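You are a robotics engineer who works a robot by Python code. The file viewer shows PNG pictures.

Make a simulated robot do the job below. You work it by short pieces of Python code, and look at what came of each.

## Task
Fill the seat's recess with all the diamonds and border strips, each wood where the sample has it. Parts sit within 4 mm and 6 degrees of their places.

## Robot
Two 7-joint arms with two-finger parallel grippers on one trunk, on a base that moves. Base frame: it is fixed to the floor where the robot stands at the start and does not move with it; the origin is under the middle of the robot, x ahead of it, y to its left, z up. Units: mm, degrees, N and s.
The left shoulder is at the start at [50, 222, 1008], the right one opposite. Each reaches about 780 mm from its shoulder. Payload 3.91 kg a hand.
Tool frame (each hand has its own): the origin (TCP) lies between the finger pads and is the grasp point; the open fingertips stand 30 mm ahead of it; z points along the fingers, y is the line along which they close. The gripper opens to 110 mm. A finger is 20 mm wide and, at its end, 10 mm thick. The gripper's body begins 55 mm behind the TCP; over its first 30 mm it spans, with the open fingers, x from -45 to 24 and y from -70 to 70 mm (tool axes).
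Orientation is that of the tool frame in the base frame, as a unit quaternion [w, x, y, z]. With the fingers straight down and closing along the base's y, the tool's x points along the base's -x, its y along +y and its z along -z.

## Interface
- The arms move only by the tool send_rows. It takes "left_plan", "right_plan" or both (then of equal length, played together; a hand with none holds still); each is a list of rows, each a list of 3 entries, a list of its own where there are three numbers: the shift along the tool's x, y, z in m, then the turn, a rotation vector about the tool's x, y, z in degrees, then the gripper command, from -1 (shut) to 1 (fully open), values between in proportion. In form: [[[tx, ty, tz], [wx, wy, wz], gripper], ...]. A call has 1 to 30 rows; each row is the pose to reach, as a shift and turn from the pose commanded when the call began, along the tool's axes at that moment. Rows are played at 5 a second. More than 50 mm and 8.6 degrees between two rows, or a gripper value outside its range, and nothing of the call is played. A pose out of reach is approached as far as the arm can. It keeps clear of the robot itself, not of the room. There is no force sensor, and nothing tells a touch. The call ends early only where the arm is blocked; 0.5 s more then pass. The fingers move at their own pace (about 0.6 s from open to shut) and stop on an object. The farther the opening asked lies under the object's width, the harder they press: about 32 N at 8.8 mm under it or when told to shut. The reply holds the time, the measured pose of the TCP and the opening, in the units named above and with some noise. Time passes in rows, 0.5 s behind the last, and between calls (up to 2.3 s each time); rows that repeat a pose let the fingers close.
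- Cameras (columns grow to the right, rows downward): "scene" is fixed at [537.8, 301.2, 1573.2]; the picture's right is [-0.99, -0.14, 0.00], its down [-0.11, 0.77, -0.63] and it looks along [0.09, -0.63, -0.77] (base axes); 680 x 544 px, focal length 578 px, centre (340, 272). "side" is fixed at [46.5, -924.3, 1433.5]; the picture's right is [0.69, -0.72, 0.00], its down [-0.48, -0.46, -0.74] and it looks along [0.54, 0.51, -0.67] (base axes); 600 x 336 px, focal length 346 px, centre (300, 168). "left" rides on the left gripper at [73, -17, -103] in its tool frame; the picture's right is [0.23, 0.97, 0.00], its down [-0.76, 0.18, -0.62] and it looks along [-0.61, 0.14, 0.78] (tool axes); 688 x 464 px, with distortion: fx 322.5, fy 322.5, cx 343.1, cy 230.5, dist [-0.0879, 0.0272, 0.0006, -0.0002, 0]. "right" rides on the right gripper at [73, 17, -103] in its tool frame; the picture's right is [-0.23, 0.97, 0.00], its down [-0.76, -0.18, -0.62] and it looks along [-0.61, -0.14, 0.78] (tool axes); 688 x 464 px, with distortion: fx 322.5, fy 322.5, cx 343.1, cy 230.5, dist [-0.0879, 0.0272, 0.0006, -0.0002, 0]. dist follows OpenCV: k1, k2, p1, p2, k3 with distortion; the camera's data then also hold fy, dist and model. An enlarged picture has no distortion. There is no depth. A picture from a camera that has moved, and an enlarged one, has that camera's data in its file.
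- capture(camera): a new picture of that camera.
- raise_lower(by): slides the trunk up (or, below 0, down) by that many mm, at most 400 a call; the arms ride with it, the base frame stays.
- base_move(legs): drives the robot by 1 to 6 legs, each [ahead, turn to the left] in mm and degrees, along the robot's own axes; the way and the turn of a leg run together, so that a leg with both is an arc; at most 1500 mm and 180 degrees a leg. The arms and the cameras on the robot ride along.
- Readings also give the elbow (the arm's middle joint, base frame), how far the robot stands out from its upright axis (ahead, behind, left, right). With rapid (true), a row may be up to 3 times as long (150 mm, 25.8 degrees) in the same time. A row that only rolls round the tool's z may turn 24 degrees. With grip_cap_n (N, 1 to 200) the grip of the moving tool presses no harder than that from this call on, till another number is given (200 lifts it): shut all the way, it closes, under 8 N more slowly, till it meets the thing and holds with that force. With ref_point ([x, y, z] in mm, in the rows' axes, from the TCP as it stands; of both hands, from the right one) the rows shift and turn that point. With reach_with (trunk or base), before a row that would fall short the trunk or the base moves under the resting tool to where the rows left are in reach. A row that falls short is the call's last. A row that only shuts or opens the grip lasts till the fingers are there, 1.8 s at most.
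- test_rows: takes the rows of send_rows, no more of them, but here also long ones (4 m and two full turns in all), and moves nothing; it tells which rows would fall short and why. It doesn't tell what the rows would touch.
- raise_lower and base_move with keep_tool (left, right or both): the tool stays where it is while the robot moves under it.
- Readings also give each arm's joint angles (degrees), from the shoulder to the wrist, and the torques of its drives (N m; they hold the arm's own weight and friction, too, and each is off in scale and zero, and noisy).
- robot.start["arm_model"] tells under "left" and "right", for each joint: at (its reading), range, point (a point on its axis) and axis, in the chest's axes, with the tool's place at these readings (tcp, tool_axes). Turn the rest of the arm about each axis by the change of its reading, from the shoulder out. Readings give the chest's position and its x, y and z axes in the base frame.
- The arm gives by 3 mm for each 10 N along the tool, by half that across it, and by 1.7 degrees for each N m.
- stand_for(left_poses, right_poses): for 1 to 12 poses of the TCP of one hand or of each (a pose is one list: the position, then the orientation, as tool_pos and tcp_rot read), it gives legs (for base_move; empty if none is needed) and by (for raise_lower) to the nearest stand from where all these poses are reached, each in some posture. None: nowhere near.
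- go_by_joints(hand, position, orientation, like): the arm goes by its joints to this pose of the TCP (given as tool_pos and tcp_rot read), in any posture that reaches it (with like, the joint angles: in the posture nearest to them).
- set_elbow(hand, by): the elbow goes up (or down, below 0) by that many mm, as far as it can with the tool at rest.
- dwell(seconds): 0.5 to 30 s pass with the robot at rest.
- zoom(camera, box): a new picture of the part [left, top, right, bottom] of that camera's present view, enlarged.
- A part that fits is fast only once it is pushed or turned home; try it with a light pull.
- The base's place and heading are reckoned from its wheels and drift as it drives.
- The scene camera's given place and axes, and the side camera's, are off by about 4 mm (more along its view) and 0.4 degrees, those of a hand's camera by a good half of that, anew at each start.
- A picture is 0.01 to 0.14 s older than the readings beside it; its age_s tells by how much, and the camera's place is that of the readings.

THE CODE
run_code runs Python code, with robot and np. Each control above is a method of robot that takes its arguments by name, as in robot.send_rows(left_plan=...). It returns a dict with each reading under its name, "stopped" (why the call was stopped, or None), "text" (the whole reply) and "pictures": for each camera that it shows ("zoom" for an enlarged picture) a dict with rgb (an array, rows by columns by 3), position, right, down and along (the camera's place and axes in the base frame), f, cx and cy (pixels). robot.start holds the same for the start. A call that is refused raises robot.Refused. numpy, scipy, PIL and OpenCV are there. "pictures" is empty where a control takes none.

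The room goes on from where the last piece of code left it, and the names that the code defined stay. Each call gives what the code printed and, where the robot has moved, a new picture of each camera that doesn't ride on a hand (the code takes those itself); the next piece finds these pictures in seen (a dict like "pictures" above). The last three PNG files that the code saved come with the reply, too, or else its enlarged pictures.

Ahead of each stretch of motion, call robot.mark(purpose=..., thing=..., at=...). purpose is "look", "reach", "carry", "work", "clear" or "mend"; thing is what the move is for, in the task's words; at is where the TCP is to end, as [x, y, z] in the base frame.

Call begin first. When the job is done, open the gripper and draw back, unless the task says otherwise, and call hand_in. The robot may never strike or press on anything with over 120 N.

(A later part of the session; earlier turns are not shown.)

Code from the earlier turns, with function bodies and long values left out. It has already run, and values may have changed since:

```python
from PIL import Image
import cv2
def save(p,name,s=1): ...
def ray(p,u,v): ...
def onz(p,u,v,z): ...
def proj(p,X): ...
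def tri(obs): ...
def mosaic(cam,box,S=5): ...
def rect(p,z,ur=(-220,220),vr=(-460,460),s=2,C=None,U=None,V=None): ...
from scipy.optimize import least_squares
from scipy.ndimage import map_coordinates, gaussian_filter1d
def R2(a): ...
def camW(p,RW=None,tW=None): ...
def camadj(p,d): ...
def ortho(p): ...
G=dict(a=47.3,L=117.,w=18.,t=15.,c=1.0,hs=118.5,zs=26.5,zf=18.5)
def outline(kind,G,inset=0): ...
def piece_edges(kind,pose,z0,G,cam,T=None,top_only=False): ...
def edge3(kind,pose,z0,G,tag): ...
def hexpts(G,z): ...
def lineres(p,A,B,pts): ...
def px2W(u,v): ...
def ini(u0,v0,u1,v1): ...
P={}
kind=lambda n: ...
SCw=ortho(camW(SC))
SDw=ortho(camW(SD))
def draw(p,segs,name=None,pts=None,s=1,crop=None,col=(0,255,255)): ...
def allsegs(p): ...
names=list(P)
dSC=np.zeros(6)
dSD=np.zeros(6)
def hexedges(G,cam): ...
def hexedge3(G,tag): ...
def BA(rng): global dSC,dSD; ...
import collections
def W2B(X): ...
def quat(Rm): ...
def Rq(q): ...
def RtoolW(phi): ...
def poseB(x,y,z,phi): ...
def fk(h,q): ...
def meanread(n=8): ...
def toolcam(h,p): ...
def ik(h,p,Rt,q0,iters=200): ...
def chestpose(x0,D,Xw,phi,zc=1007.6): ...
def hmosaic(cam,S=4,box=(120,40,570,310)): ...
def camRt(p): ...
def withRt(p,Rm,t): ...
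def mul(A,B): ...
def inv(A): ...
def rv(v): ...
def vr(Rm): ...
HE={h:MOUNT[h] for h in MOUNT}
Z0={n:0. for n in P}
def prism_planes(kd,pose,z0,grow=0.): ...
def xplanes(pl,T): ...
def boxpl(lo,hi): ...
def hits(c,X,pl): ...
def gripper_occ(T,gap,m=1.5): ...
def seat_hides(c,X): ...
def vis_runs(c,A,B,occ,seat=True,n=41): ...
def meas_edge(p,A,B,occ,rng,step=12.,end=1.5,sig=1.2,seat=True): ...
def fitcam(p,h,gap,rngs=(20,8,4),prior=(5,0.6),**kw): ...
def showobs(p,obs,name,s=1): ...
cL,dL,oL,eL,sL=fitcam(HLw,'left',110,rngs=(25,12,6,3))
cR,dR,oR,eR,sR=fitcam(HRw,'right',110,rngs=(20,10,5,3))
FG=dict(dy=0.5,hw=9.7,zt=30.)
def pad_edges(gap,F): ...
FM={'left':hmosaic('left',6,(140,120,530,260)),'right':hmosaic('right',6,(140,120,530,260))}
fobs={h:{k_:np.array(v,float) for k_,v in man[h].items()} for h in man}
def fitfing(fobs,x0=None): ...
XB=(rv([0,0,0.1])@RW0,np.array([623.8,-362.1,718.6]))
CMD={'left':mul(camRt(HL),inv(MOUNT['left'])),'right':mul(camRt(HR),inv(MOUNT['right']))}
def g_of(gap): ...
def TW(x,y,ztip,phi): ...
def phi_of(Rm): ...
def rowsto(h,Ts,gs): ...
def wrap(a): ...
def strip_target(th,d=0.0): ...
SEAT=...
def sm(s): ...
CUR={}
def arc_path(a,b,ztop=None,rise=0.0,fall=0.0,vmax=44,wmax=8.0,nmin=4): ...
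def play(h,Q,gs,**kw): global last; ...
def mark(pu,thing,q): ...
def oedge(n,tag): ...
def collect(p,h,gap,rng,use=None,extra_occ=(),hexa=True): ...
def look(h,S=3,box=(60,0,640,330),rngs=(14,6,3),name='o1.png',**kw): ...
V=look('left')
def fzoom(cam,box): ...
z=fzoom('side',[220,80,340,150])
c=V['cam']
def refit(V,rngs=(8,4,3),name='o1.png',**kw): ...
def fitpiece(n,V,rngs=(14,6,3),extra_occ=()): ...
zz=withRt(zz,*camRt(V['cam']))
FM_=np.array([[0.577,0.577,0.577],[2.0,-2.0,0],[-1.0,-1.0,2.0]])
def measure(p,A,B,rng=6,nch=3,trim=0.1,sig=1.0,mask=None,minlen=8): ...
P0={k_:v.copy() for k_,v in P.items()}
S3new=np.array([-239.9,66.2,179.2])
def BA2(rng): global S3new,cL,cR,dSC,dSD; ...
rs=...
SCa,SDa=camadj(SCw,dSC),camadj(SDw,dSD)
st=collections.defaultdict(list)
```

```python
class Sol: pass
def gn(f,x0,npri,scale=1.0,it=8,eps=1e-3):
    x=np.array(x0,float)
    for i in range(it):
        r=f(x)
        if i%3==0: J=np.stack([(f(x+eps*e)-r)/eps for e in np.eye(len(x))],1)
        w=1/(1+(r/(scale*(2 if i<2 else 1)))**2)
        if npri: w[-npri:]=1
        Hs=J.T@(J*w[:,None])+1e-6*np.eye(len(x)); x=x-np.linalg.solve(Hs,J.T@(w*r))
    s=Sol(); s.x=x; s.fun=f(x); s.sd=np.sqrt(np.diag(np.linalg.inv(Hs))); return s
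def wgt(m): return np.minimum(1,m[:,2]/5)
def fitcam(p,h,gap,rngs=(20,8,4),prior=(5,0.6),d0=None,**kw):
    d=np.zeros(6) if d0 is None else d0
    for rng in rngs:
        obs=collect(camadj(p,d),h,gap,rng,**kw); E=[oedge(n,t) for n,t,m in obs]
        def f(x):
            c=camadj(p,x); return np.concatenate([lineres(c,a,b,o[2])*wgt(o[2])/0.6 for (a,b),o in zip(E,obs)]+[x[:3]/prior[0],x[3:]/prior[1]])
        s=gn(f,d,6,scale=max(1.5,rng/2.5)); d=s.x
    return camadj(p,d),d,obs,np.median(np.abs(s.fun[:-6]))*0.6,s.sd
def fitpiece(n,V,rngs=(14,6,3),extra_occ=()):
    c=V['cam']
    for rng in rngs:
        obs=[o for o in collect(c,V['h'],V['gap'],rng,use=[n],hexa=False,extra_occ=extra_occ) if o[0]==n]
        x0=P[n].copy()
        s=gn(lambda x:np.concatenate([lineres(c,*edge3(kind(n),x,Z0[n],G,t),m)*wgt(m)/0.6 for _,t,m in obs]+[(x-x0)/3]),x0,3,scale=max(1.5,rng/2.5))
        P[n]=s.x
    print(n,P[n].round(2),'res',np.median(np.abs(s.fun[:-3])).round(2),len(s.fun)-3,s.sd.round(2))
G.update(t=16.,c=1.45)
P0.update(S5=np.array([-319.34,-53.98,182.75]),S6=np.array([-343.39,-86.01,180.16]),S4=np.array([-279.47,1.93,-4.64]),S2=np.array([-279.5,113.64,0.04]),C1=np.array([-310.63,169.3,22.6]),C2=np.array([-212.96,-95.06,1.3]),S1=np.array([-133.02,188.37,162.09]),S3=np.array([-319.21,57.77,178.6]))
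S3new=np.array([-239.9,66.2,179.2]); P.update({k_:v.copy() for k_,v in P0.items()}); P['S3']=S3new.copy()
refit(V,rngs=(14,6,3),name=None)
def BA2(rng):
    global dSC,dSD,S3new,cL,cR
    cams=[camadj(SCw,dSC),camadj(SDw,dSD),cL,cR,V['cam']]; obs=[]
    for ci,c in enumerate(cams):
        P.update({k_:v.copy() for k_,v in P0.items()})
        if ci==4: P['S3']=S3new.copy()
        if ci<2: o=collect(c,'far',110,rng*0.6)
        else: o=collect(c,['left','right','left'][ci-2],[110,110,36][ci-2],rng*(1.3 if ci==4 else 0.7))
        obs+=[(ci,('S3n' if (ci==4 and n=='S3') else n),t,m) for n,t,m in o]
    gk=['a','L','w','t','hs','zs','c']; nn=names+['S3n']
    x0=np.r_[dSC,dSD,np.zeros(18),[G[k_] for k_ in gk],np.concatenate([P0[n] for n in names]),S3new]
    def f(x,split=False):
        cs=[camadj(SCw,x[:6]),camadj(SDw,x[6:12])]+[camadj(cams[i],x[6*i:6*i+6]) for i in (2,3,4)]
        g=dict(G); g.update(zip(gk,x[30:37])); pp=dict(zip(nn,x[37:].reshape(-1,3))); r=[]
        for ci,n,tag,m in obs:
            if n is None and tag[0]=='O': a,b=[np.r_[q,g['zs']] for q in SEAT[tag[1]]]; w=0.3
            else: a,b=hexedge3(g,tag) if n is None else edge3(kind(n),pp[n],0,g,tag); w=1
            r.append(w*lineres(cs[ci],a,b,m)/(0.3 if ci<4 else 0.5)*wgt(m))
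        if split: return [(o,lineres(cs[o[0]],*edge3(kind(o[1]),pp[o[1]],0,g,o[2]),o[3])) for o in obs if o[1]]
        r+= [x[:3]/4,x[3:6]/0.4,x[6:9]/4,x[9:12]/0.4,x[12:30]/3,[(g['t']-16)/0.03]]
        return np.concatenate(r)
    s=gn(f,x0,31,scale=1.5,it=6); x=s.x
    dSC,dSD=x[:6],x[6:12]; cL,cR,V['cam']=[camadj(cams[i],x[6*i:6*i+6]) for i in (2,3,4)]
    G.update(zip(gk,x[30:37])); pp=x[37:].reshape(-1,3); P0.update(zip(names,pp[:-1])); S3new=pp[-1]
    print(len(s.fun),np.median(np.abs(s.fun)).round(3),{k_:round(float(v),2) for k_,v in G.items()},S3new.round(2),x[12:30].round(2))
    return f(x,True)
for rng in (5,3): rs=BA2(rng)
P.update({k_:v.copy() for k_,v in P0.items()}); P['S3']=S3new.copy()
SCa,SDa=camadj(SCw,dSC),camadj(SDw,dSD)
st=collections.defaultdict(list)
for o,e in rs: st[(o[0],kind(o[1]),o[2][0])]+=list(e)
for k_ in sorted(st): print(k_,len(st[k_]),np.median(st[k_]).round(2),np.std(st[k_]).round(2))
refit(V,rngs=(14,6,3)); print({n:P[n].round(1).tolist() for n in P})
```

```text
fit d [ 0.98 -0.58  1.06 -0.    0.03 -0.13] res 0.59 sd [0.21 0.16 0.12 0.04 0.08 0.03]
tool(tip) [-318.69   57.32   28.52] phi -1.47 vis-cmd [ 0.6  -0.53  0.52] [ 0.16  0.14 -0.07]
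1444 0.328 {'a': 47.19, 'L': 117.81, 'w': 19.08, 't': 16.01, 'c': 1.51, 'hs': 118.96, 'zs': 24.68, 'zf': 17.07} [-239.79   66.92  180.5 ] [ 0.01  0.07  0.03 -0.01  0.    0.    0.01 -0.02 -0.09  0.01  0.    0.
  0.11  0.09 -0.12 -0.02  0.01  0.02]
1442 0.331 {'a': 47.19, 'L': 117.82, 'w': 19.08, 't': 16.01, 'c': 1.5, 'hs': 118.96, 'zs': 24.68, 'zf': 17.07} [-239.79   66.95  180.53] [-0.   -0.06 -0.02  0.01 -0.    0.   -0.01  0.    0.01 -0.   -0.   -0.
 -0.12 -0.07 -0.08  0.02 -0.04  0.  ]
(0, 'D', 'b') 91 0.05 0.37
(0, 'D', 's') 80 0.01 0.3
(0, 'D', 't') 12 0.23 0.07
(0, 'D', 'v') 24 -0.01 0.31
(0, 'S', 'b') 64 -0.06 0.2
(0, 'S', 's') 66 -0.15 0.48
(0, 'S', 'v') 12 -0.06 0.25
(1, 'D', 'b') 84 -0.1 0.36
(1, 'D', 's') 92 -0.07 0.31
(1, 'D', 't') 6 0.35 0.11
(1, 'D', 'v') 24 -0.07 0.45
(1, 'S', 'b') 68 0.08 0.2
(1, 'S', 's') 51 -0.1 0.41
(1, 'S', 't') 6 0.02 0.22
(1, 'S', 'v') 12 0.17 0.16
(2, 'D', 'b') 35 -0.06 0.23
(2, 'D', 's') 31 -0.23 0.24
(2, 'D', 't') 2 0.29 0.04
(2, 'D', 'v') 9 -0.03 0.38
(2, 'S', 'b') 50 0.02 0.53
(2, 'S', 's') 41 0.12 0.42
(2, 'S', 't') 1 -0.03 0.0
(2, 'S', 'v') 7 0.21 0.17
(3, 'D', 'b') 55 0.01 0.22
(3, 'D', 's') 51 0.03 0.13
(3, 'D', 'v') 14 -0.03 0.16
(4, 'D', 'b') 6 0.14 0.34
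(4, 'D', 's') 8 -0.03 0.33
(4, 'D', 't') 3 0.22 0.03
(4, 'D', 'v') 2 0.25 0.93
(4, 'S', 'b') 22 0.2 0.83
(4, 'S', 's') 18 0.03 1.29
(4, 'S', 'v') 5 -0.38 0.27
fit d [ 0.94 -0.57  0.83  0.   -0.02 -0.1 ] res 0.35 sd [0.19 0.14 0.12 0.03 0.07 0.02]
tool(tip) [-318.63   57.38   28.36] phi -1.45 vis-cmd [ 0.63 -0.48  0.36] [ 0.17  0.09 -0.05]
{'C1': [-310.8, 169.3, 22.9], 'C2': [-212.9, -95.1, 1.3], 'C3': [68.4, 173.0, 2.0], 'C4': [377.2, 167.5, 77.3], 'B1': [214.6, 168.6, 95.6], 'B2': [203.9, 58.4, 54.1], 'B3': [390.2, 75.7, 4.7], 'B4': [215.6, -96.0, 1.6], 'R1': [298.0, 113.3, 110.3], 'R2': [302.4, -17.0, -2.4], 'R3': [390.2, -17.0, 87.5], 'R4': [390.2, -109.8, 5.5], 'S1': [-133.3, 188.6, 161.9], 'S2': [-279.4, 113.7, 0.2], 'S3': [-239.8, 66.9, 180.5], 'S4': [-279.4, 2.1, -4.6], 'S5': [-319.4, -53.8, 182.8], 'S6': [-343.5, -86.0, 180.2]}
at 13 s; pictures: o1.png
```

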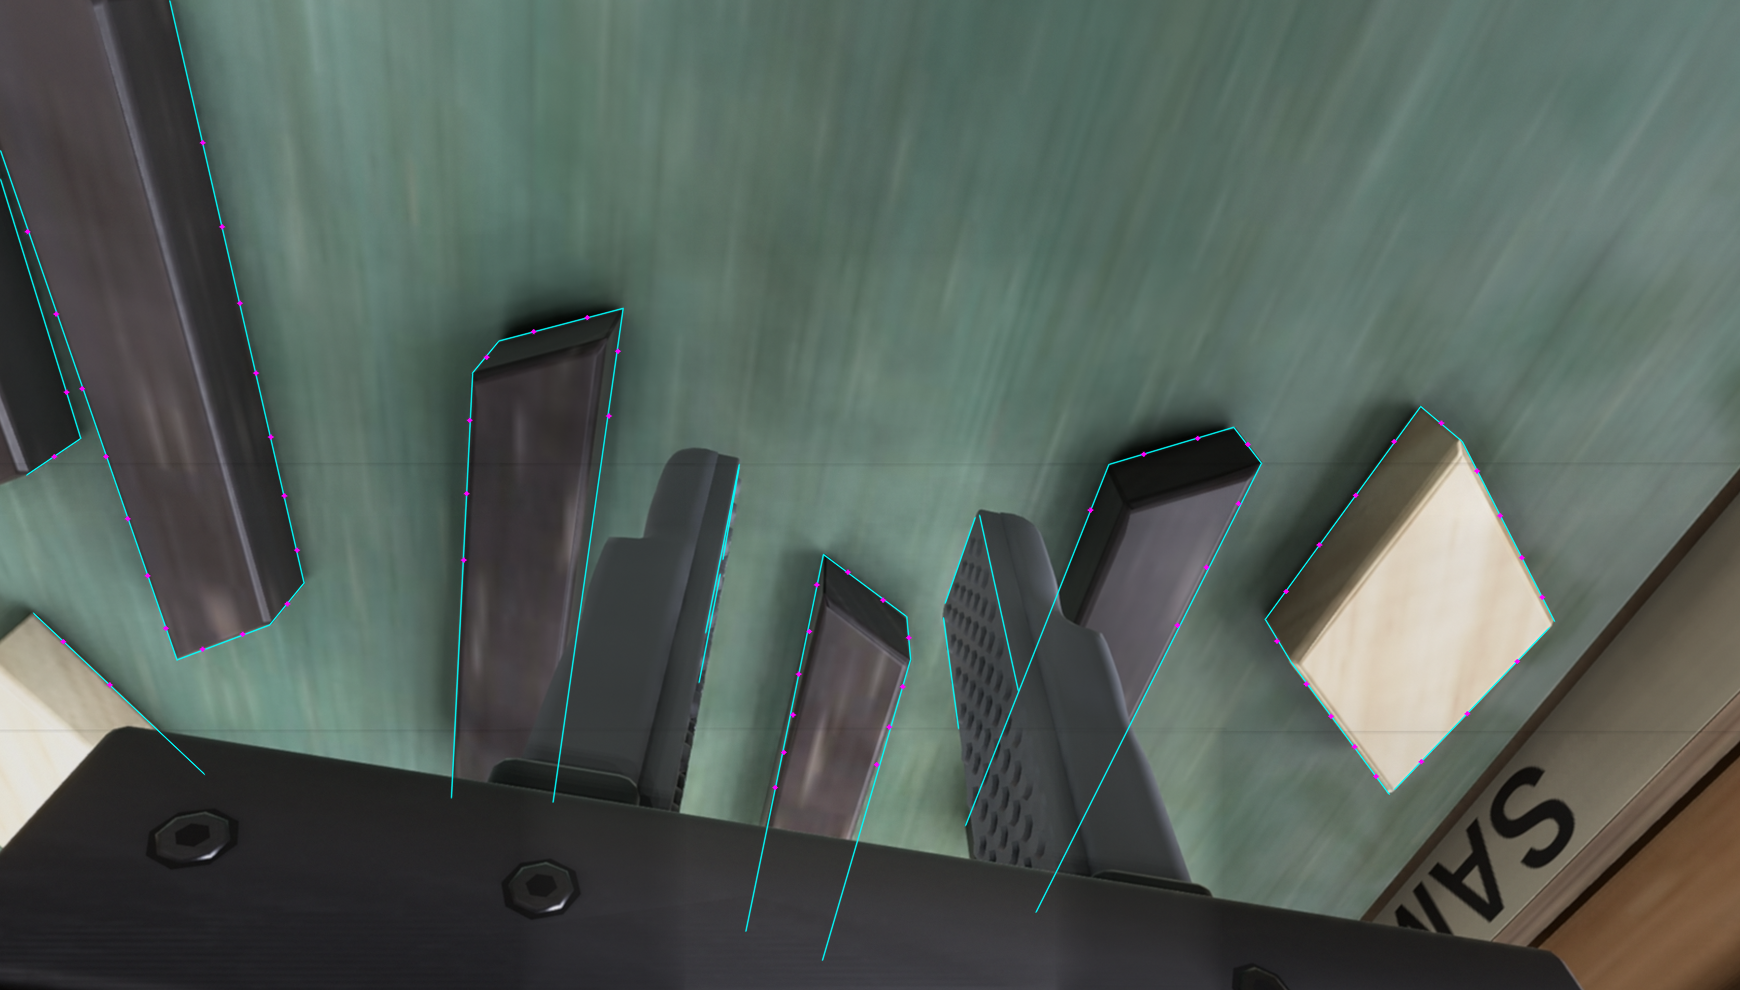

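```python
z=fzoom('scene',[215,305,295,385]); ob=[]
for t,a,b in piece_edges('S',P['S3'],0,G,z):
    m=np.array(measure(z,a,b,rng=8,nch=10,trim=0.05))
    if len(m):
        X=onz(z,m[:,0],m[:,1],a[2]); m=m[X[:,0]>-232]
        if len(m): ob.append((z,t,m))
ob+=[(V['cam'],t,m) for n,t,m in V['obs'] if n=='S3' and t[1]==3]
s=gn(lambda x:np.concatenate([lineres(c,*edge3('S',x,0,G,t),m)/0.5 for c,t,m in ob]),P['S3'],0,2); print(s.x,s.sd,s.fun.round(1)); P['S3']=s.x
draw(z,[(a,b) for t,a,b in piece_edges('S',P['S3'],0,G,z)],'z1.png',s=1.5)
FM36=hmosaic('left',6,(250,130,420,260))
FOBS=[('left',110,FM['left'],fobs['left']),('right',110,FM['right'],fobs['right'])]
def addf(h,gap,m,keys):
    c=withRt(m,*HE[h]); E=pad_edges(gap,FG)
    o={k_:np.array(measure(c,*E[k_],rng=8,nch=5,trim=0.03,sig=1.5)) for k_ in keys}; o={k_:v for k_,v in o.items() if len(v)}
    print({k_:lineres(c,*E[k_],v).round(1) for k_,v in o.items()}); FOBS.append((h,gap,m,o))
    draw(c,list(E.values()),'f.png',pts=np.vstack(list(o.values())))
addf('left',36.0,FM36,[(1,'tip'),(1,'front'),(1,'back'),(-1,'front')])
```

```text
[-239.79240557   65.56669698  178.96550264] [0.09352853 0.05527241 0.1314431 ] [ 0.   0.2 -6.4 -0.4 -0.3 -0.2 -0.  -0.4  0.9  1.3 -2.4 -1.7 -0.9 -0.6
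 -1.8]
{(1, 'tip'): array([0.4, 0.4, 0.4, 0.3, 0.3]), (1, 'front'): array([0.2, 0. , 0.5]), (1, 'back'): array([-0.5,  0.1,  0.2, -0.3,  0.4]), (-1, 'front'): array([1.7, 2. , 1.9, 1.8, 1.8])}
at 13 s; pictures: z1.png, f.png
```

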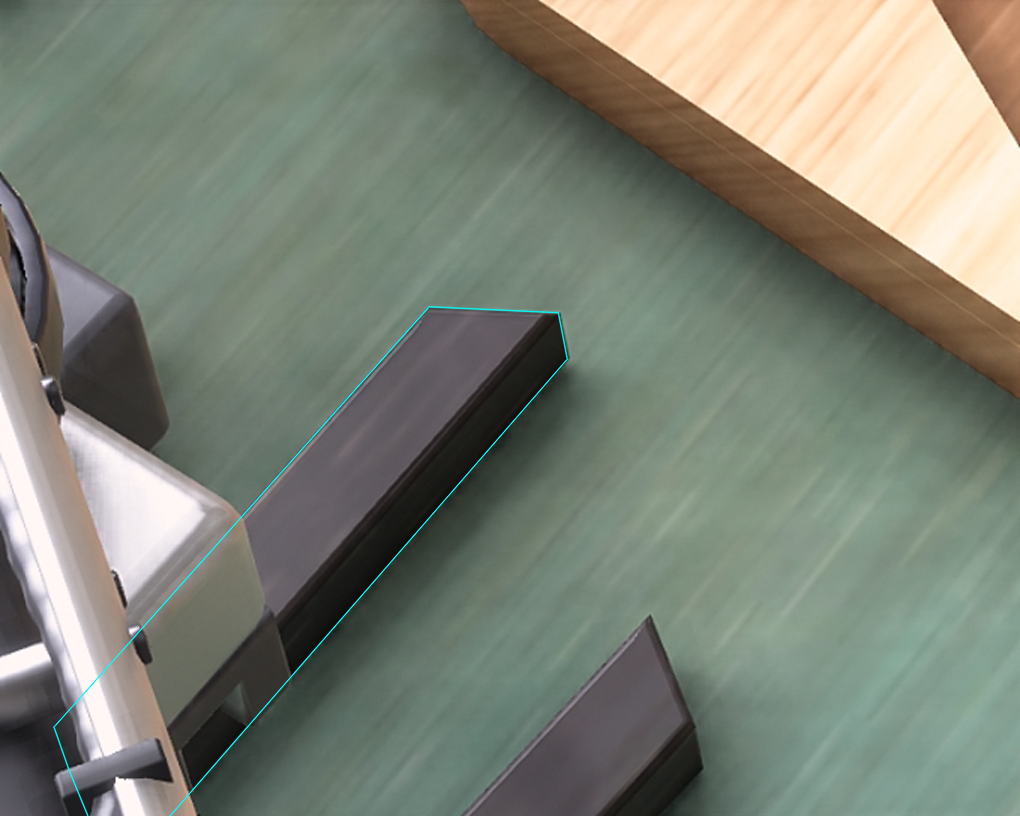

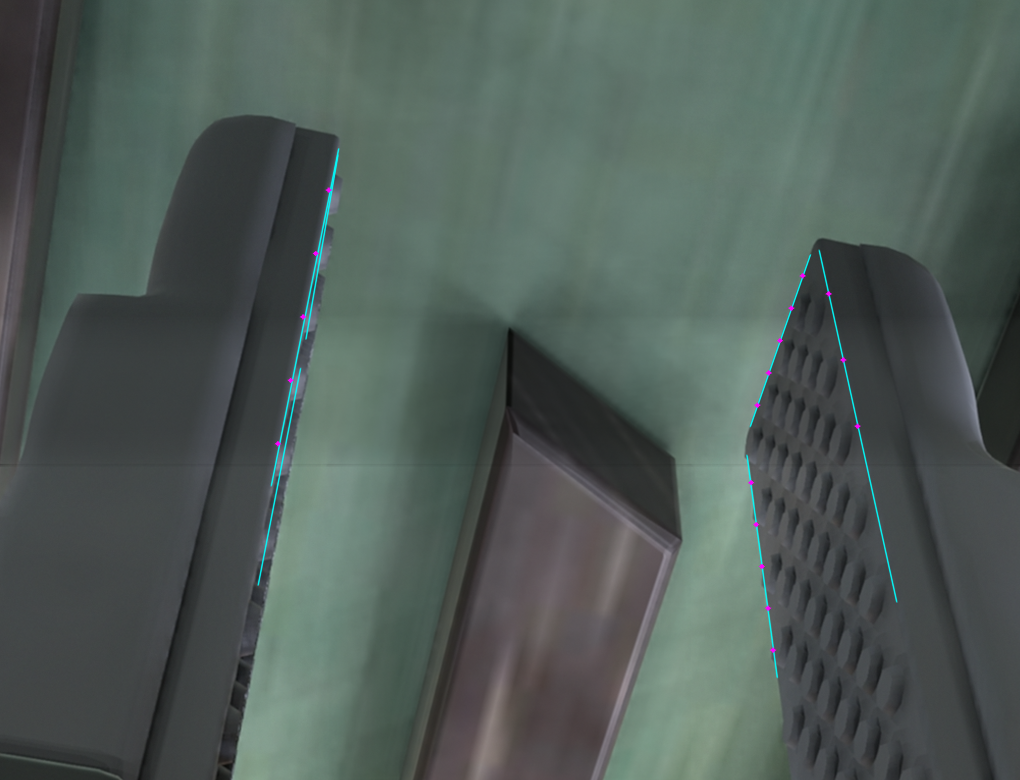

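```python
def err_of(V):
    T=V['T']; Tc=mul(inv(XB),V['cmd'])
    return np.r_[(T[1]+30*T[0][:,2])-(Tc[1]+30*Tc[0][:,2]),wrap(phi_of(T[0])-phi_of(Tc[0]))]
e=err_of(V); print(e)
tgt=np.r_[P['S3'][:2],9.0,P['S3'][2]-180]-e
a=CUR['left']; t=np.arange(1,8)/7
Q=a+sm(t/0.8)[:,None]*(tgt-a); Q[:,2]=a[2]+(tgt[2]-a[2])*sm((t-0.35)/0.65)
Q=np.vstack([Q,Q[-1],Q[-1]]); gs=[g_of(36)]*8+[-1]
mark('reach','border strip',tgt)
r=play('left',Q,gs,grip_cap_n=12)
m=hmosaic('left',3,(200,0,500,310)); save(m,'z1.png')
```

```text
[ 0.58401483 -0.39021057  0.36016521 -0.0467536 ]
left t 16.6 cmd [-240.38   65.96    8.64   -0.99] read-cmd [-0.4  0.5 -1.5] [0.   0.   0.14] gap 18.9 q [83.4, 49.5, -91.9, 93.3, 85.3, -83.4, -45.8] chest z 1006.2
at 17 s; pictures: scene, side, z1.png
```

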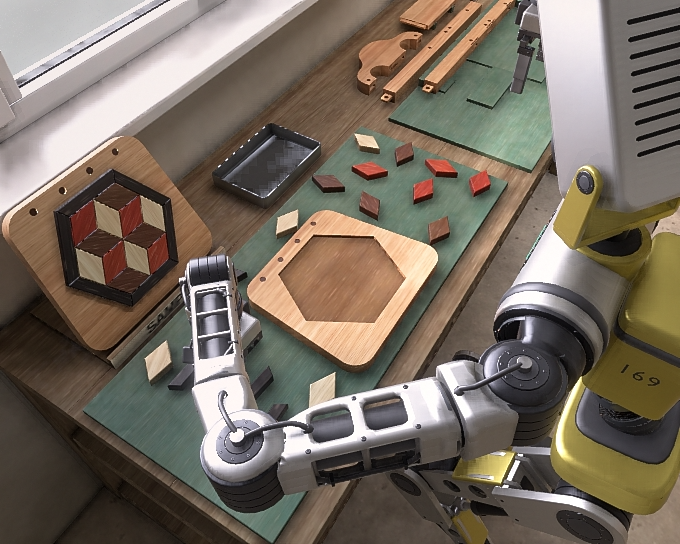

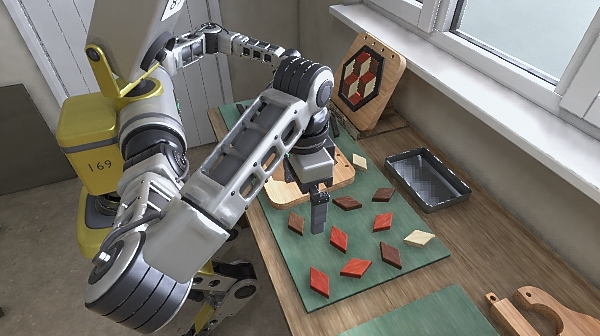

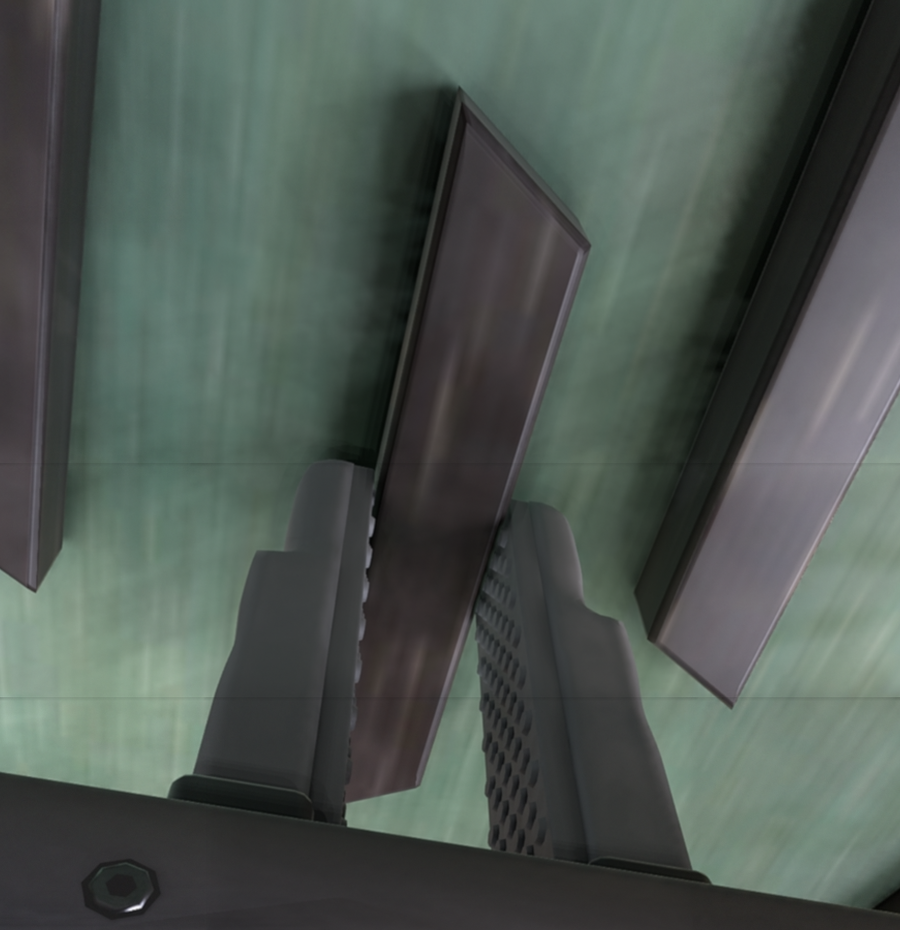

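```python
def Tpiece(pose,z0): return rv([0,0,pose[2]]),np.r_[pose[:2],z0]
def pose_of(T): return np.r_[T[1][:2],np.degrees(np.arctan2(T[0][1,0],T[0][0,0]))]
def hadj(H,d): return rv(d[3:])@H[0],rv(d[3:])@(H[1]-[0,0,27])+[0,0,27]+d[:3]
Z3=np.zeros(3)
def held_edges(kd,T,c):
    """all usable edges of a held piece, by tag"""
    E=piece_edges(kd,Z3,0,G,c,T=T); return [(t,)+edge3(kd,Z3,0,G,t) for t,_,_ in E]
def fitheld(V,n,H0,rngs=(8,4,3),pri=(2,0.4,0.3,0.4,0.5,0.4)):
    h=V['h']; c=withRt(V['cam'],*HE[h]); kd=kind(n); d=np.zeros(6); pri=np.array(pri)
    Ti=inv(V['T']); occ=gripper_occ((np.eye(3),Z3),V['gap'],m=0.8)+[xplanes(prism_planes(kind(k_),P[k_],Z0[k_],0.3),Ti) for k_ in P if k_!=n and Z0[k_] is not None and Z0[k_]>1]
    for rng in rngs:
        H=hadj(H0,d); obs=[]
        for t,a,b in held_edges(kd,H,c):
            m=meas_edge(c,H[0]@a+H[1],H[0]@b+H[1],occ,rng,step=8.,seat=False)
            if len(m): obs.append((t,a,b,m))
        def f(x):
            H=hadj(H0,x); return np.concatenate([lineres(c,H[0]@a+H[1],H[0]@b+H[1],m)*wgt(m)/0.7 for t,a,b,m in obs]+[x/pri])
        s=gn(f,d,6,scale=max(1.5,rng/2.5)); d=s.x
    H=hadj(H0,d); V['H']=H; V['hobs']=obs; V['n']=n
    Tp=mul(V['T'],H)
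    print('held d',d.round(2),'sd',s.sd.round(2),'res',np.median(np.abs(s.fun[:-6])).round(2),len(s.fun)-6,'| in W',pose_of(Tp).round(2),'z',Tp[1][2].round(2),'tilt',np.degrees(Tp[0][:2,2]).round(2))
    return H
def show(V,name='o1.png',s=1):
    c=V['cam']; T=V['T']
    im=draw(c,[oedge(n,t) for n,t,_ in V['obs']],pts=np.vstack([o[2] for o in V['obs']]),s=s)
    if 'H' in V:
        Tp=mul(T,V['H']); c2=dict(c); c2['rgb']=im; c2.update(f=c['f']*s,cx=c['cx']*s,cy=c['cy']*s)
        im=draw(c2,[(Tp[0]@a+Tp[1],Tp[0]@b+Tp[1]) for t,a,b,m in V['hobs']],pts=np.vstack([o[3] for o in V['hobs']])*s,col=(255,255,0))
    Image.fromarray(im).save(name)
HELD={}
def held_occ(h,n,H):
    Tp=mul(mul(inv(XB),CMD[h]),H); return [xplanes(prism_planes(kind(n),Z3,0,2.0),Tp)]
n='S3'; H0=mul(inv(TW(*P[n][:2],9.0,P[n][2]-180)),Tpiece(P[n],0)); Z0[n]=None
V=look('left',name=None,extra_occ=held_occ('left',n,H0))
H=fitheld(V,n,H0); show(V); HELD['left']=(n,H)
```

```text
fit d [-0.57  1.09 -0.33 -0.16 -0.27 -0.22] res 0.4 sd [0.24 0.18 0.07 0.06 0.08 0.03] spread [0. 0. 0.]
tool(tip) [-239.47   65.89    9.35] phi -1.13 vis-cmd [ 0.78 -0.    0.71] [-0.12 -0.24 -0.14]
held d [-0.88 -0.32  0.45 -0.68  0.01  0.16] sd [0.08 0.07 0.23 0.29 0.3  0.09] res 0.38 16 | in W [-238.56   65.68  178.72] z -0.09 tilt [-0.25 -0.56]
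at 17 s; pictures: o1.png
```

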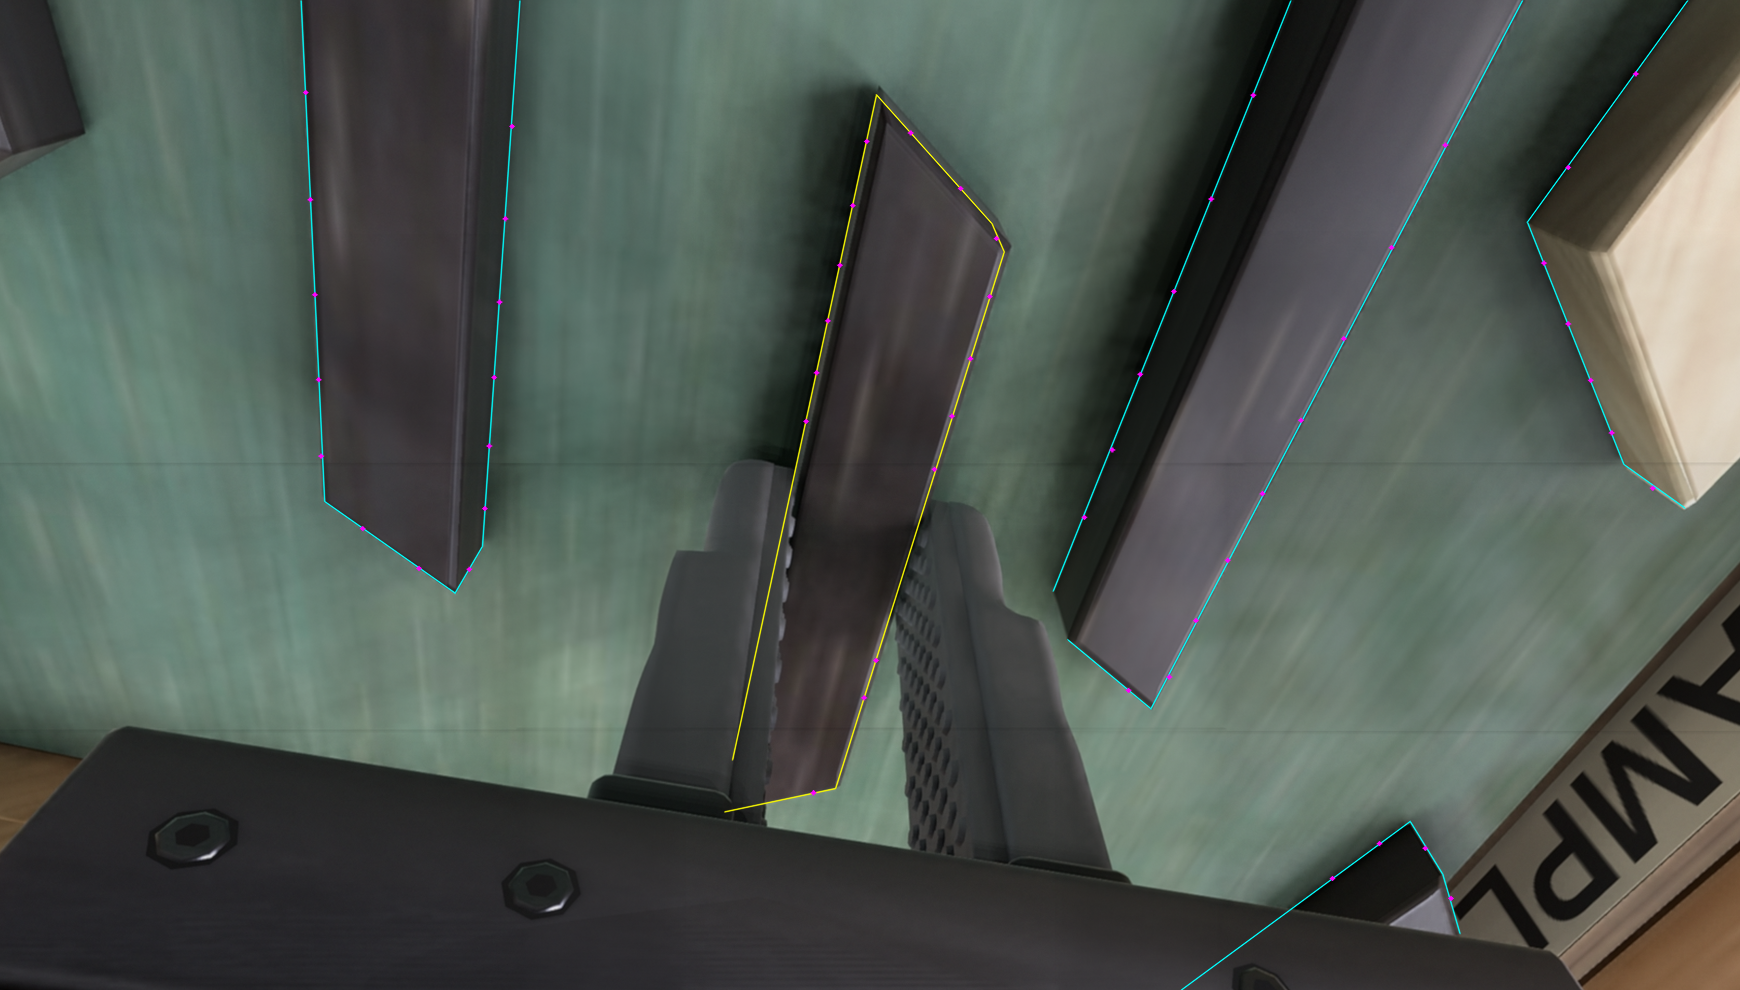

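```python
def all_edges(kd,T,c):
    O=outline(kd,G); cp=T[0].T@(c['position']-T[1]); zc=G['t']-G['c']; tags=[]; face=[]
    for i in range(4):
        d=O[(i+1)%4]-O[i]; nn=np.array([d[1],-d[0]])/np.linalg.norm(d); hh=(cp[:2]-O[i])@nn; face.append(hh>0)
        if hh>0: tags.append(('b',i))
        if hh+(cp[2]-zc)>0: tags.append(('s',i))
        tags.append(('t',i))
    tags+=[('v',i) for i in range(4) if face[i] or face[i-1]]
    return [(t,)+edge3(kd,Z3,0,G,t) for t in tags]
za=withRt(robot.zoom(camera='left',box=[310,15,425,93])['pictures']['zoom'],*camRt(V['cam']))
zb=withRt(robot.zoom(camera='left',box=[540,40,655,118])['pictures']['zoom'],*camRt(V['cam']))
Ta=mul(V['T'],H0); Tb=Tpiece(P['C1'],0)
i1=draw(za,[(Ta[0]@a+Ta[1],Ta[0]@b+Ta[1]) for t,a,b in all_edges('S',Ta,za)])
i2=draw(zb,[(Tb[0]@a+Tb[1],Tb[0]@b+Tb[1]) for t,a,b in all_edges('D',Tb,zb)])
save(np.vstack([np.hstack([za['rgb'],i1]),np.hstack([zb['rgb'],i2])]),'z1.png',1.4)
```

```text
at 17 s; pictures: z1.png
```

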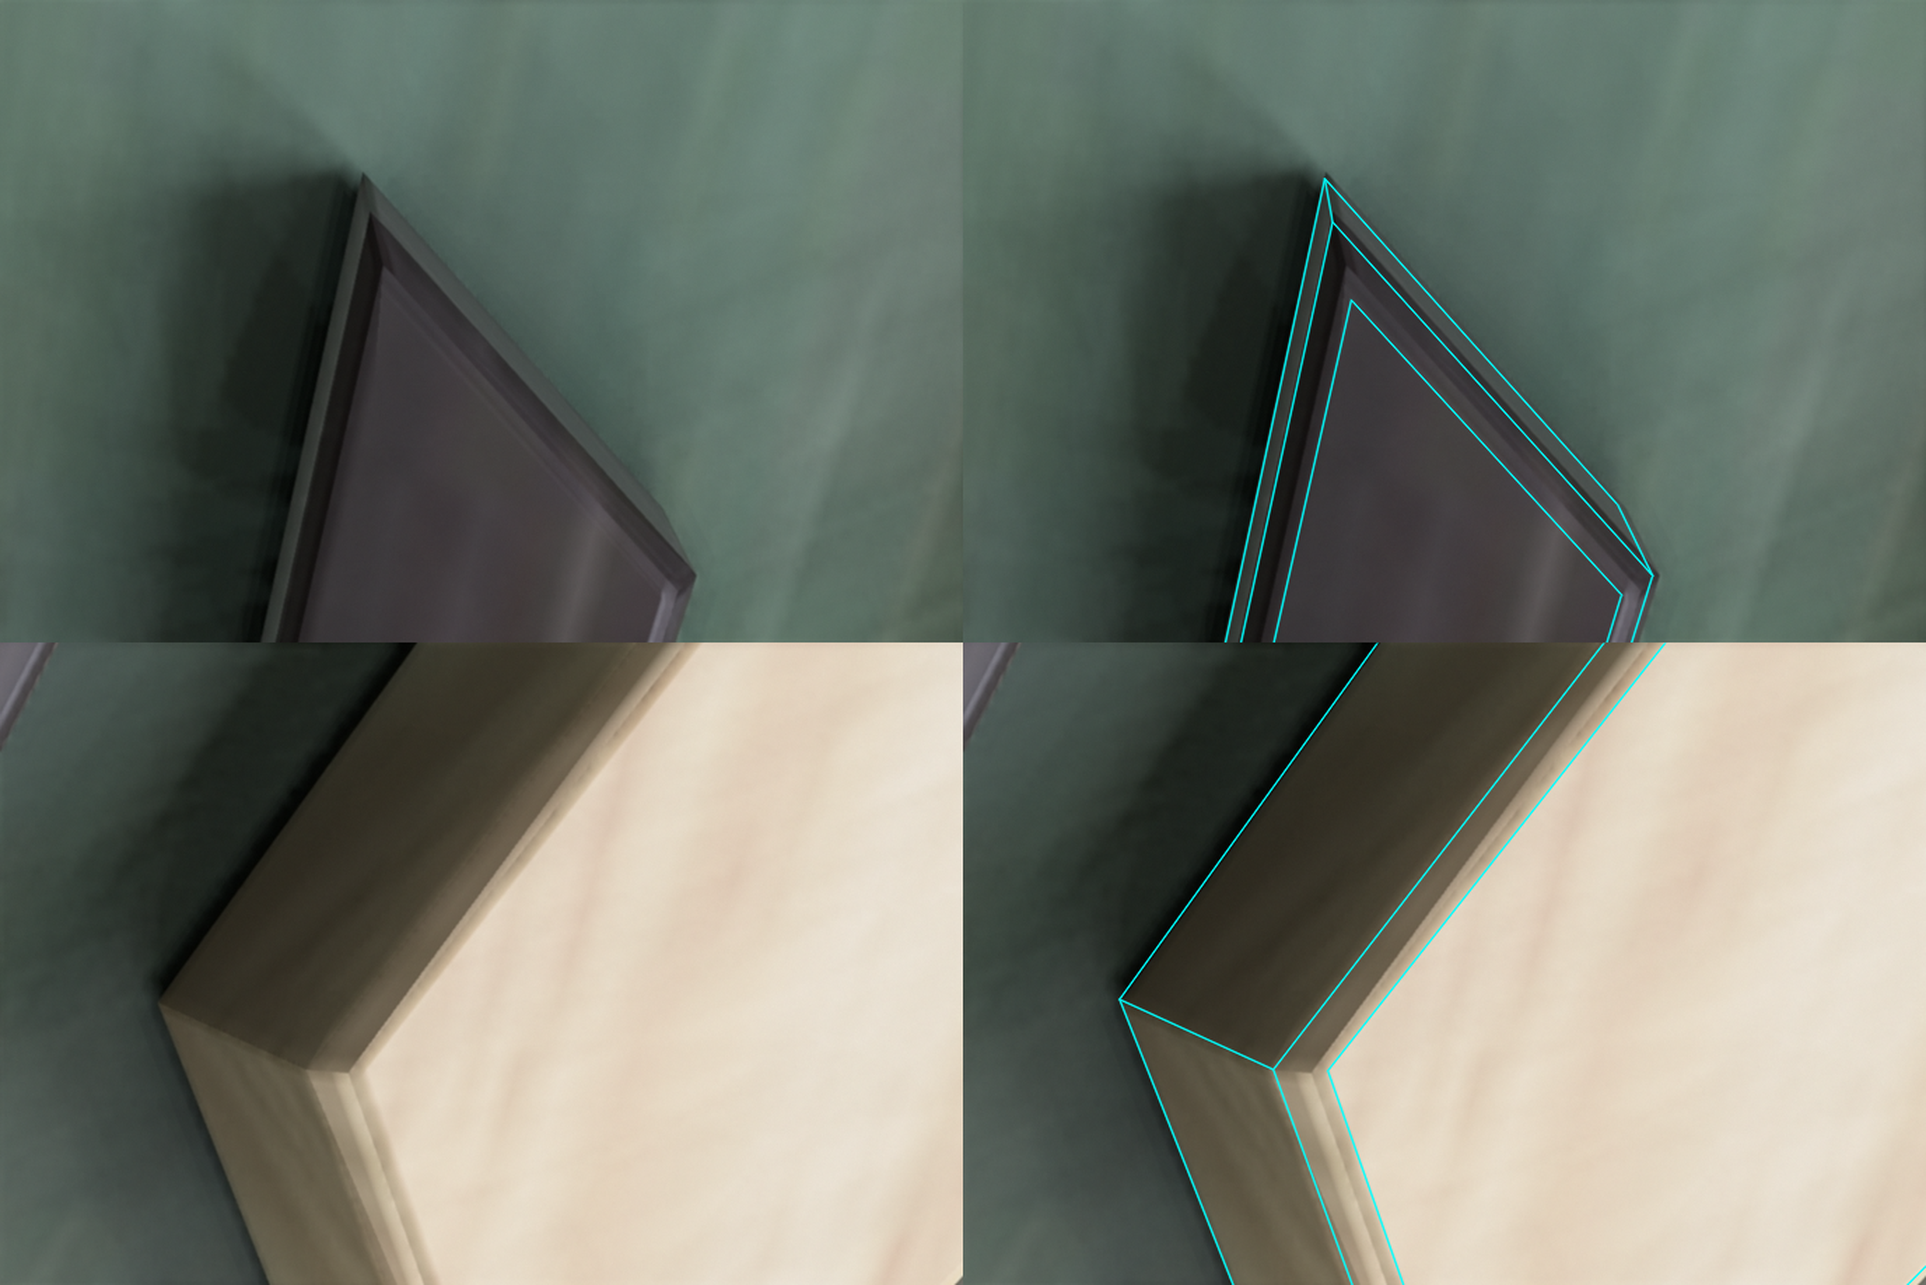

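```python
_edge3_0=edge3
def edge3(kd,pose,z0,G,tag):
    if tag[0]!='m': return _edge3_0(kd,pose,z0,G,tag)
    a,b=_edge3_0(kd,pose,z0,G,('s',tag[1])); c,d=_edge3_0(kd,pose,z0,G,('t',tag[1])); return a+0.65*(c-a),b+0.65*(d-b)
def all_edges(kd,T,c):
    O=outline(kd,G); cp=T[0].T@(c['position']-T[1]); zc=G['t']-G['c']; tags=[]; face=[]
    for i in range(4):
        d=O[(i+1)%4]-O[i]; nn=np.array([d[1],-d[0]])/np.linalg.norm(d); hh=(cp[:2]-O[i])@nn; face.append(hh>0)
        ch=hh+(cp[2]-zc)
        if hh>0: tags.append((('b',i),1.0))
        if ch>0: tags.append((('s',i),1.0 if hh>0 else 1.3))
        if ch>0.45*cp[2]: tags+=[(('m',i),0.5),(('t',i),0.3)]
        elif ch<=0: tags.append((('t',i),1.0))
    tags+=[(('v',i),1.0) for i in range(4) if face[i]!=face[i-1]]
    return [(t,w)+edge3(kd,Z3,0,G,t) for t,w in tags]
def profiles(p,A,B,occ,rng,step=10.,end=2.0,sig=1.1,seat=True):
    Ln=np.linalg.norm(B-A); out=[]; img=p['rgb']; Hh,Ww=img.shape[:2]; off=np.arange(-rng-6,rng+6.01,0.25)
    if min((A-p['position'])@p['along'],(B-p['position'])@p['along'])<10: return out
    for s0,s1 in vis_runs(p['position'],A,B,occ,seat):
        s0+=end/Ln; s1-=end/Ln
        if (s1-s0)*Ln<3: continue
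        e=np.linspace(s0,s1,max(1,int(round((s1-s0)*Ln/step)))+1)
        for u0,u1 in zip(e[:-1],e[1:]):
            a,b=proj(p,np.array([A+u0*(B-A),A+u1*(B-A)])); d=b-a; l=np.linalg.norm(d)
            if l<5: continue
            d/=l; nn=np.array([-d[1],d[0]]); s=np.linspace(0,l,int(min(60,max(4,l))))
            Q=a+s[:,None,None]*d+off[None,:,None]*nn-0.5
            if Q[...,0].min()<1 or Q[...,1].min()<1 or Q[...,0].max()>Ww-2 or Q[...,1].max()>Hh-2: continue
            pr=cv2.remap(img,Q[...,0].astype(np.float32),Q[...,1].astype(np.float32),cv2.INTER_LINEAR).astype(float).mean(0)@FM_.T
            gv=gaussian_filter1d(pr,sig*4,axis=0,order=1,mode='nearest')*4-0.7*gaussian_filter1d(pr,sig*16,axis=0,order=1,mode='nearest')*4
            out.append(dict(X=A+(u0+u1)/2*(B-A),q=(a+b)/2,n=nn,g=np.linalg.norm(gv,axis=1),off=off))
    return out
def combfit(ch,move,pri,grid=None,nrand=6000,seed=0):
    """ch: chunks with weight w; move(x)-> projected chunk centres (N,2). returns x, sd, used points"""
    pri=np.array(pri,float); N=len(ch); nn=np.array([c['n'] for c in ch]); q0=move(np.zeros(len(pri)))
    J=np.stack([((move(0.01*e)-q0)*nn).sum(1)/0.01 for e in np.eye(len(pri))],1)
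    off=ch[0]['off']; Gm=np.array([np.sqrt(c['g']+0.5)*c['w'] for c in ch]); ar=np.arange(N)
    def score(X,Gs):
        o=np.clip(((X@J.T)-off[0])/0.25,0,len(off)-1.001); i=o.astype(int); fr=o-i
        return (Gs[ar,i]*(1-fr)+Gs[ar,i+1]*fr).sum(1)-0.5*((X/pri)**2).sum(1)
    rg=np.random.default_rng(seed); Gs=gaussian_filter1d(Gm,3,axis=1)
    X=rg.normal(size=(nrand,len(pri)))*pri*rg.choice([0.2,0.5,1.0],size=(nrand,1)); X[0]=0
    Cv=np.linalg.cholesky(np.linalg.inv(J.T@J/N/4+np.diag(1/pri**2)))
    for it in range(14):
        sc=score(X,Gs if it<9 else Gm); top=X[np.argsort(-sc)[:60 if it<6 else 15]]
        X=np.vstack([top,top[rg.integers(0,len(top),2500)]+(rg.normal(size=(2500,len(pri)))@Cv.T)*0.8**it*rg.choice([0.3,1],size=(2500,1))])
    x=X[np.argmax(score(X,Gm))]
    for it in range(3):
        o=J@x; pk=[]
        for i,c in enumerate(ch):
            g=c['g']; j=int(np.clip(round((o[i]-off[0])/0.25),1,len(g)-2))
            while 0<j<len(g)-1 and (g[j+1]>g[j] or g[j-1]>g[j]): j+=1 if g[j+1]>g[j] else -1
            if 0<j<len(g)-1 and g[j]>1.2:
                oo=off[j]+0.125*(g[j-1]-g[j+1])/(g[j-1]-2*g[j]+g[j+1]-1e-9)
                if abs(oo-o[i])<2.5: pk.append((i,oo,min(1,g[j]/5)*min(1,c['w'])/0.6))
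        pk=np.array(pk); ii=pk[:,0].astype(int)
        s=gn(lambda y:np.r_[(J[ii]@y-pk[:,1])*pk[:,2],y/pri],x,len(pri),scale=1.5,it=4); x=s.x
    pts=np.array([ch[i]['q']+ch[i]['n']*oo for i,oo in zip(ii,pk[:,1])])
    return x,s.sd,pts,(len(ii),N,round(float(np.median(np.abs(J[ii]@x-pk[:,1]))),2))
def piece_chunks(c,kd,T,occ,rng,seat=True,step=10.):
    ch=[]
    for t,w,a,b in all_edges(kd,T,c):
        for k_ in profiles(c,T[0]@a+T[1],T[0]@b+T[1],occ,rng,seat=seat,step=step): k_['w']=w; k_['tag']=t; ch.append(k_)
    return ch
def fitheld(V,n,H0,pri=(0.8,0.25,0.4,0.3,0.3,0.2)):
    h=V['h']; c=withRt(V['cam'],*HE[h]); kd=kind(n)
    Ti=inv(V['T']); occ=gripper_occ((np.eye(3),Z3),V['gap'],m=0.8)+[xplanes(prism_planes(kind(k_),P[k_],Z0[k_],0.3),Ti) for k_ in P if k_!=n and Z0[k_] is not None and Z0[k_]>1]
    ch=piece_chunks(c,kd,H0,occ,25,seat=False,step=7.); X=np.array([k_['X'] for k_ in ch]); cc=np.array([0,0,27.])
    d,sd,pts,info=combfit(ch,lambda x:proj(c,(X-cc)@rv(x[3:]).T+cc+x[:3]),pri)
    H=hadj(H0,d); V['H']=H; V['hpts']=pts; V['n']=n; Tp=mul(V['T'],H)
    print('held d',d.round(2),'sd',sd.round(2),info,'| in W',pose_of(Tp).round(2),'z',Tp[1][2].round(2),'tilt',np.degrees(Tp[0][:2,2]).round(2))
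    return H
def show(V,name='o1.png',crop=None,s=1):
    c=V['cam']; T=V['T']
    im=draw(c,[oedge(n,t) for n,t,_ in V['obs']],pts=np.vstack([o[2] for o in V['obs']]),s=s)
    if 'H' in V:
        Tp=mul(T,V['H']); c2=dict(c); c2['rgb']=im; c2.update(f=c['f']*s,cx=c['cx']*s,cy=c['cy']*s)
        im=draw(c2,[(Tp[0]@a+Tp[1],Tp[0]@b+Tp[1]) for t,a,b in held_edges(kind(V['n']),Tp,c)],pts=V['hpts']*s,col=(255,255,0))
    if crop: im=im[int(crop[1]*s):int(crop[3]*s),int(crop[0]*s):int(crop[2]*s)]
    Image.fromarray(im).save(name)
H=fitheld(V,n,H0); HELD['left']=(n,H)
for dx in (-1,1): fitheld(V,n,hadj(H0,np.array([dx,0.2*dx,0,0,0,0])))
H=fitheld(V,n,H0); show(V,crop=(650,50,1150,850),s=1.5)
```

```text
held d [ 0.47 -0.05 -1.04  0.2   0.27 -0.05] sd [0.04 0.04 0.2  0.14 0.16 0.05] (71, 73, 0.46) | in W [-239.97   65.79  178.92] z 1.39 tilt [0.03 0.32]
held d [ 1.49  0.14 -1.05  0.2   0.26 -0.05] sd [0.05 0.04 0.2  0.14 0.15 0.05] (72, 73, 0.45) | in W [-239.99   65.79  178.92] z 1.39 tilt [0.03 0.32]
held d [-0.59 -0.2  -0.23 -0.01 -0.23 -0.11] sd [0.04 0.04 0.19 0.14 0.15 0.04] (66, 69, 0.52) | in W [-239.79   65.88  178.98] z 0.58 tilt [-0.47  0.11]
held d [ 0.47 -0.05 -1.04  0.2   0.27 -0.05] sd [0.04 0.04 0.2  0.14 0.16 0.05] (71, 73, 0.46) | in W [-239.97   65.79  178.92] z 1.39 tilt [0.03 0.32]
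at 17 s; pictures: o1.png
```

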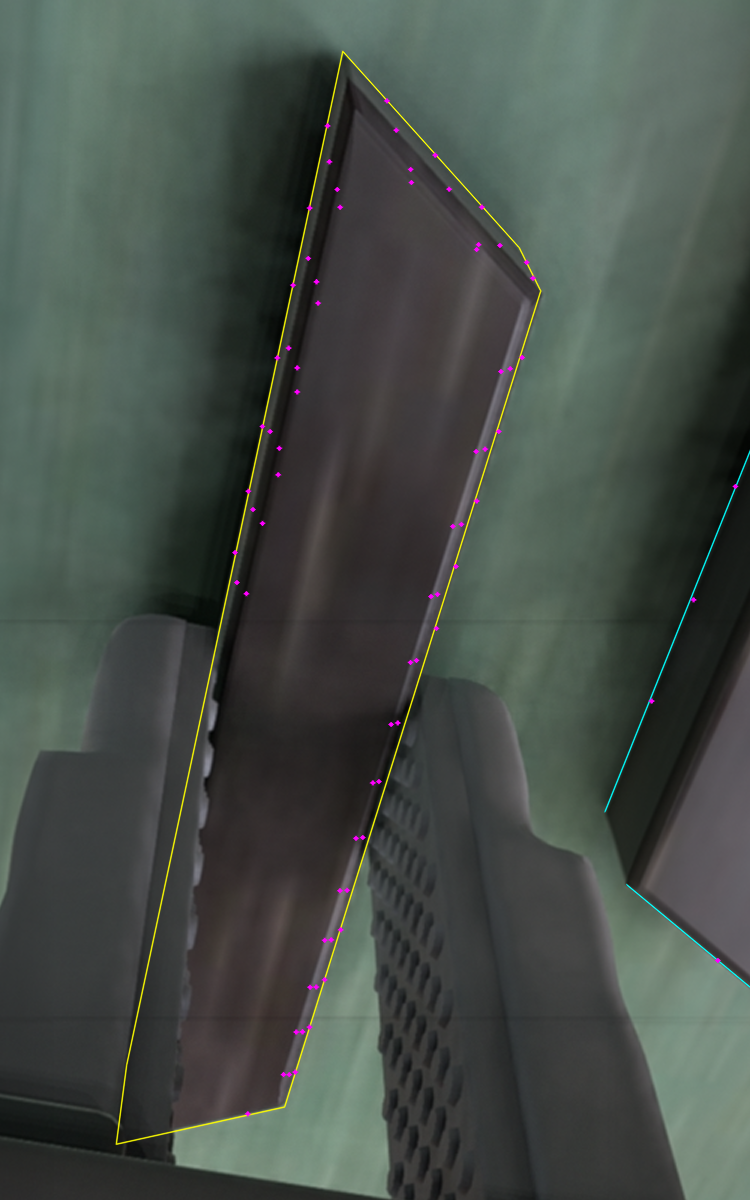

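```python
G['w']=19.25; G['zf']=16.9
def grip_H(V,n):
    """piece on the mat at its known pose, squared and centred by the pads"""
    H=mul(inv(V['T']),Tpiece(P[n],0)); ang=np.degrees(np.arctan2(H[0][1,0],H[0][0,0]))
    st=180 if kind(n)=='S' else 60; o=0 if kind(n)=='S' else 30
    sn=round((ang-o)/st)*st+o
    return rv([0,0,sn])@np.diag([1.,-1,-1]),np.array([H[1][0],0,H[1][2]])
H0=grip_H(V,'S3'); H=fitheld(V,'S3',H0,pri=(0.8,0.25,0.05,0.2,0.3,0.2)); HELD['left']=('S3',H); print(H[1])
def tool_for(H,pose,zb,near):
    """(x,y,ztip,phi) that puts the held piece at pose with its bottom at zb"""
    T0=TW(0,0,0,0); p0=mul(T0,H); a0=pose_of(p0)
    phi=near+wrap(pose[2]-a0[2]-near); xy=pose[:2]-R2(phi)@a0[:2]
    return np.r_[xy,zb-p0[1][2],phi]
tg=strip_target(300,1.3); q=tool_for(H,tg,29,120); print(q)
Q=arc_path(CUR['left'],q-np.array([0.3,0,0.5,0]),ztop=68,rise=0.14,fall=0.1); print(len(Q),Q[:5].round())
mark('carry','border strip',tool_for(H,strip_target(300,0.1),G['zf'],120))
r=play('left',Q,-1)
def lookheld(h,**kw):
    n,H=HELD[h]; V=look(h,name=None,extra_occ=held_occ(h,n,H),**kw)
    H=fitheld(V,n,H,pri=(0.4,0.2,0.05,0.3,0.5,0.2)); show(V); return V
V=lookheld('left')
```

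```text
held d [-0.04  0.12 -0.02  0.13  0.1  -0.06] sd [0.04 0.03 0.05 0.13 0.18 0.04] (69, 73, 0.48) | in W [-239.76   65.97  178.94] z 0.02 tilt [-0.13  0.25]
[ 0.33222104  0.08947549 39.32448698]
[ 79.67202599  46.38216892  38.32448698 119.93771312]
27 [[-240.   66.   10.   -1.]
 [-240.   66.   15.   -1.]
 [-240.   66.   21.   -1.]
 [-240.   66.   29.   -1.]
 [-237.   66.   37.    0.]]
left t 22.3 cmd [ 79.37  46.38  37.82 119.94] read-cmd [-1.2 -0.1 -1.1] [-0.1  -0.05  0.04] gap 18.9 q [86.9, -1.1, -91.6, 69.3, 87.7, -87.3, 101.5] chest z 1005.7 
fit d [-0.14  0.08  0.63 -0.1  -0.04 -0.1 ] res 0.09 sd [0.14 0.24 0.18 0.08 0.05 0.03] spread [0. 0. 0.]
tool(tip) [79.31 46.33 37.42] phi 119.93 vis-cmd [-0.14 -0.01 -0.41] [-0.08 -0.16 -0.01]
held d [ 0.01 -0.08 -0.02  0.05  0.16  0.02] sd [0.04 0.03 0.05 0.15 0.22 0.05] (53, 68, 0.39) | in W [ 79.53  46.   -60.03] z 28.11 tilt [-0.44  0.21]
at 22 s; pictures: scene, side, o1.png
```

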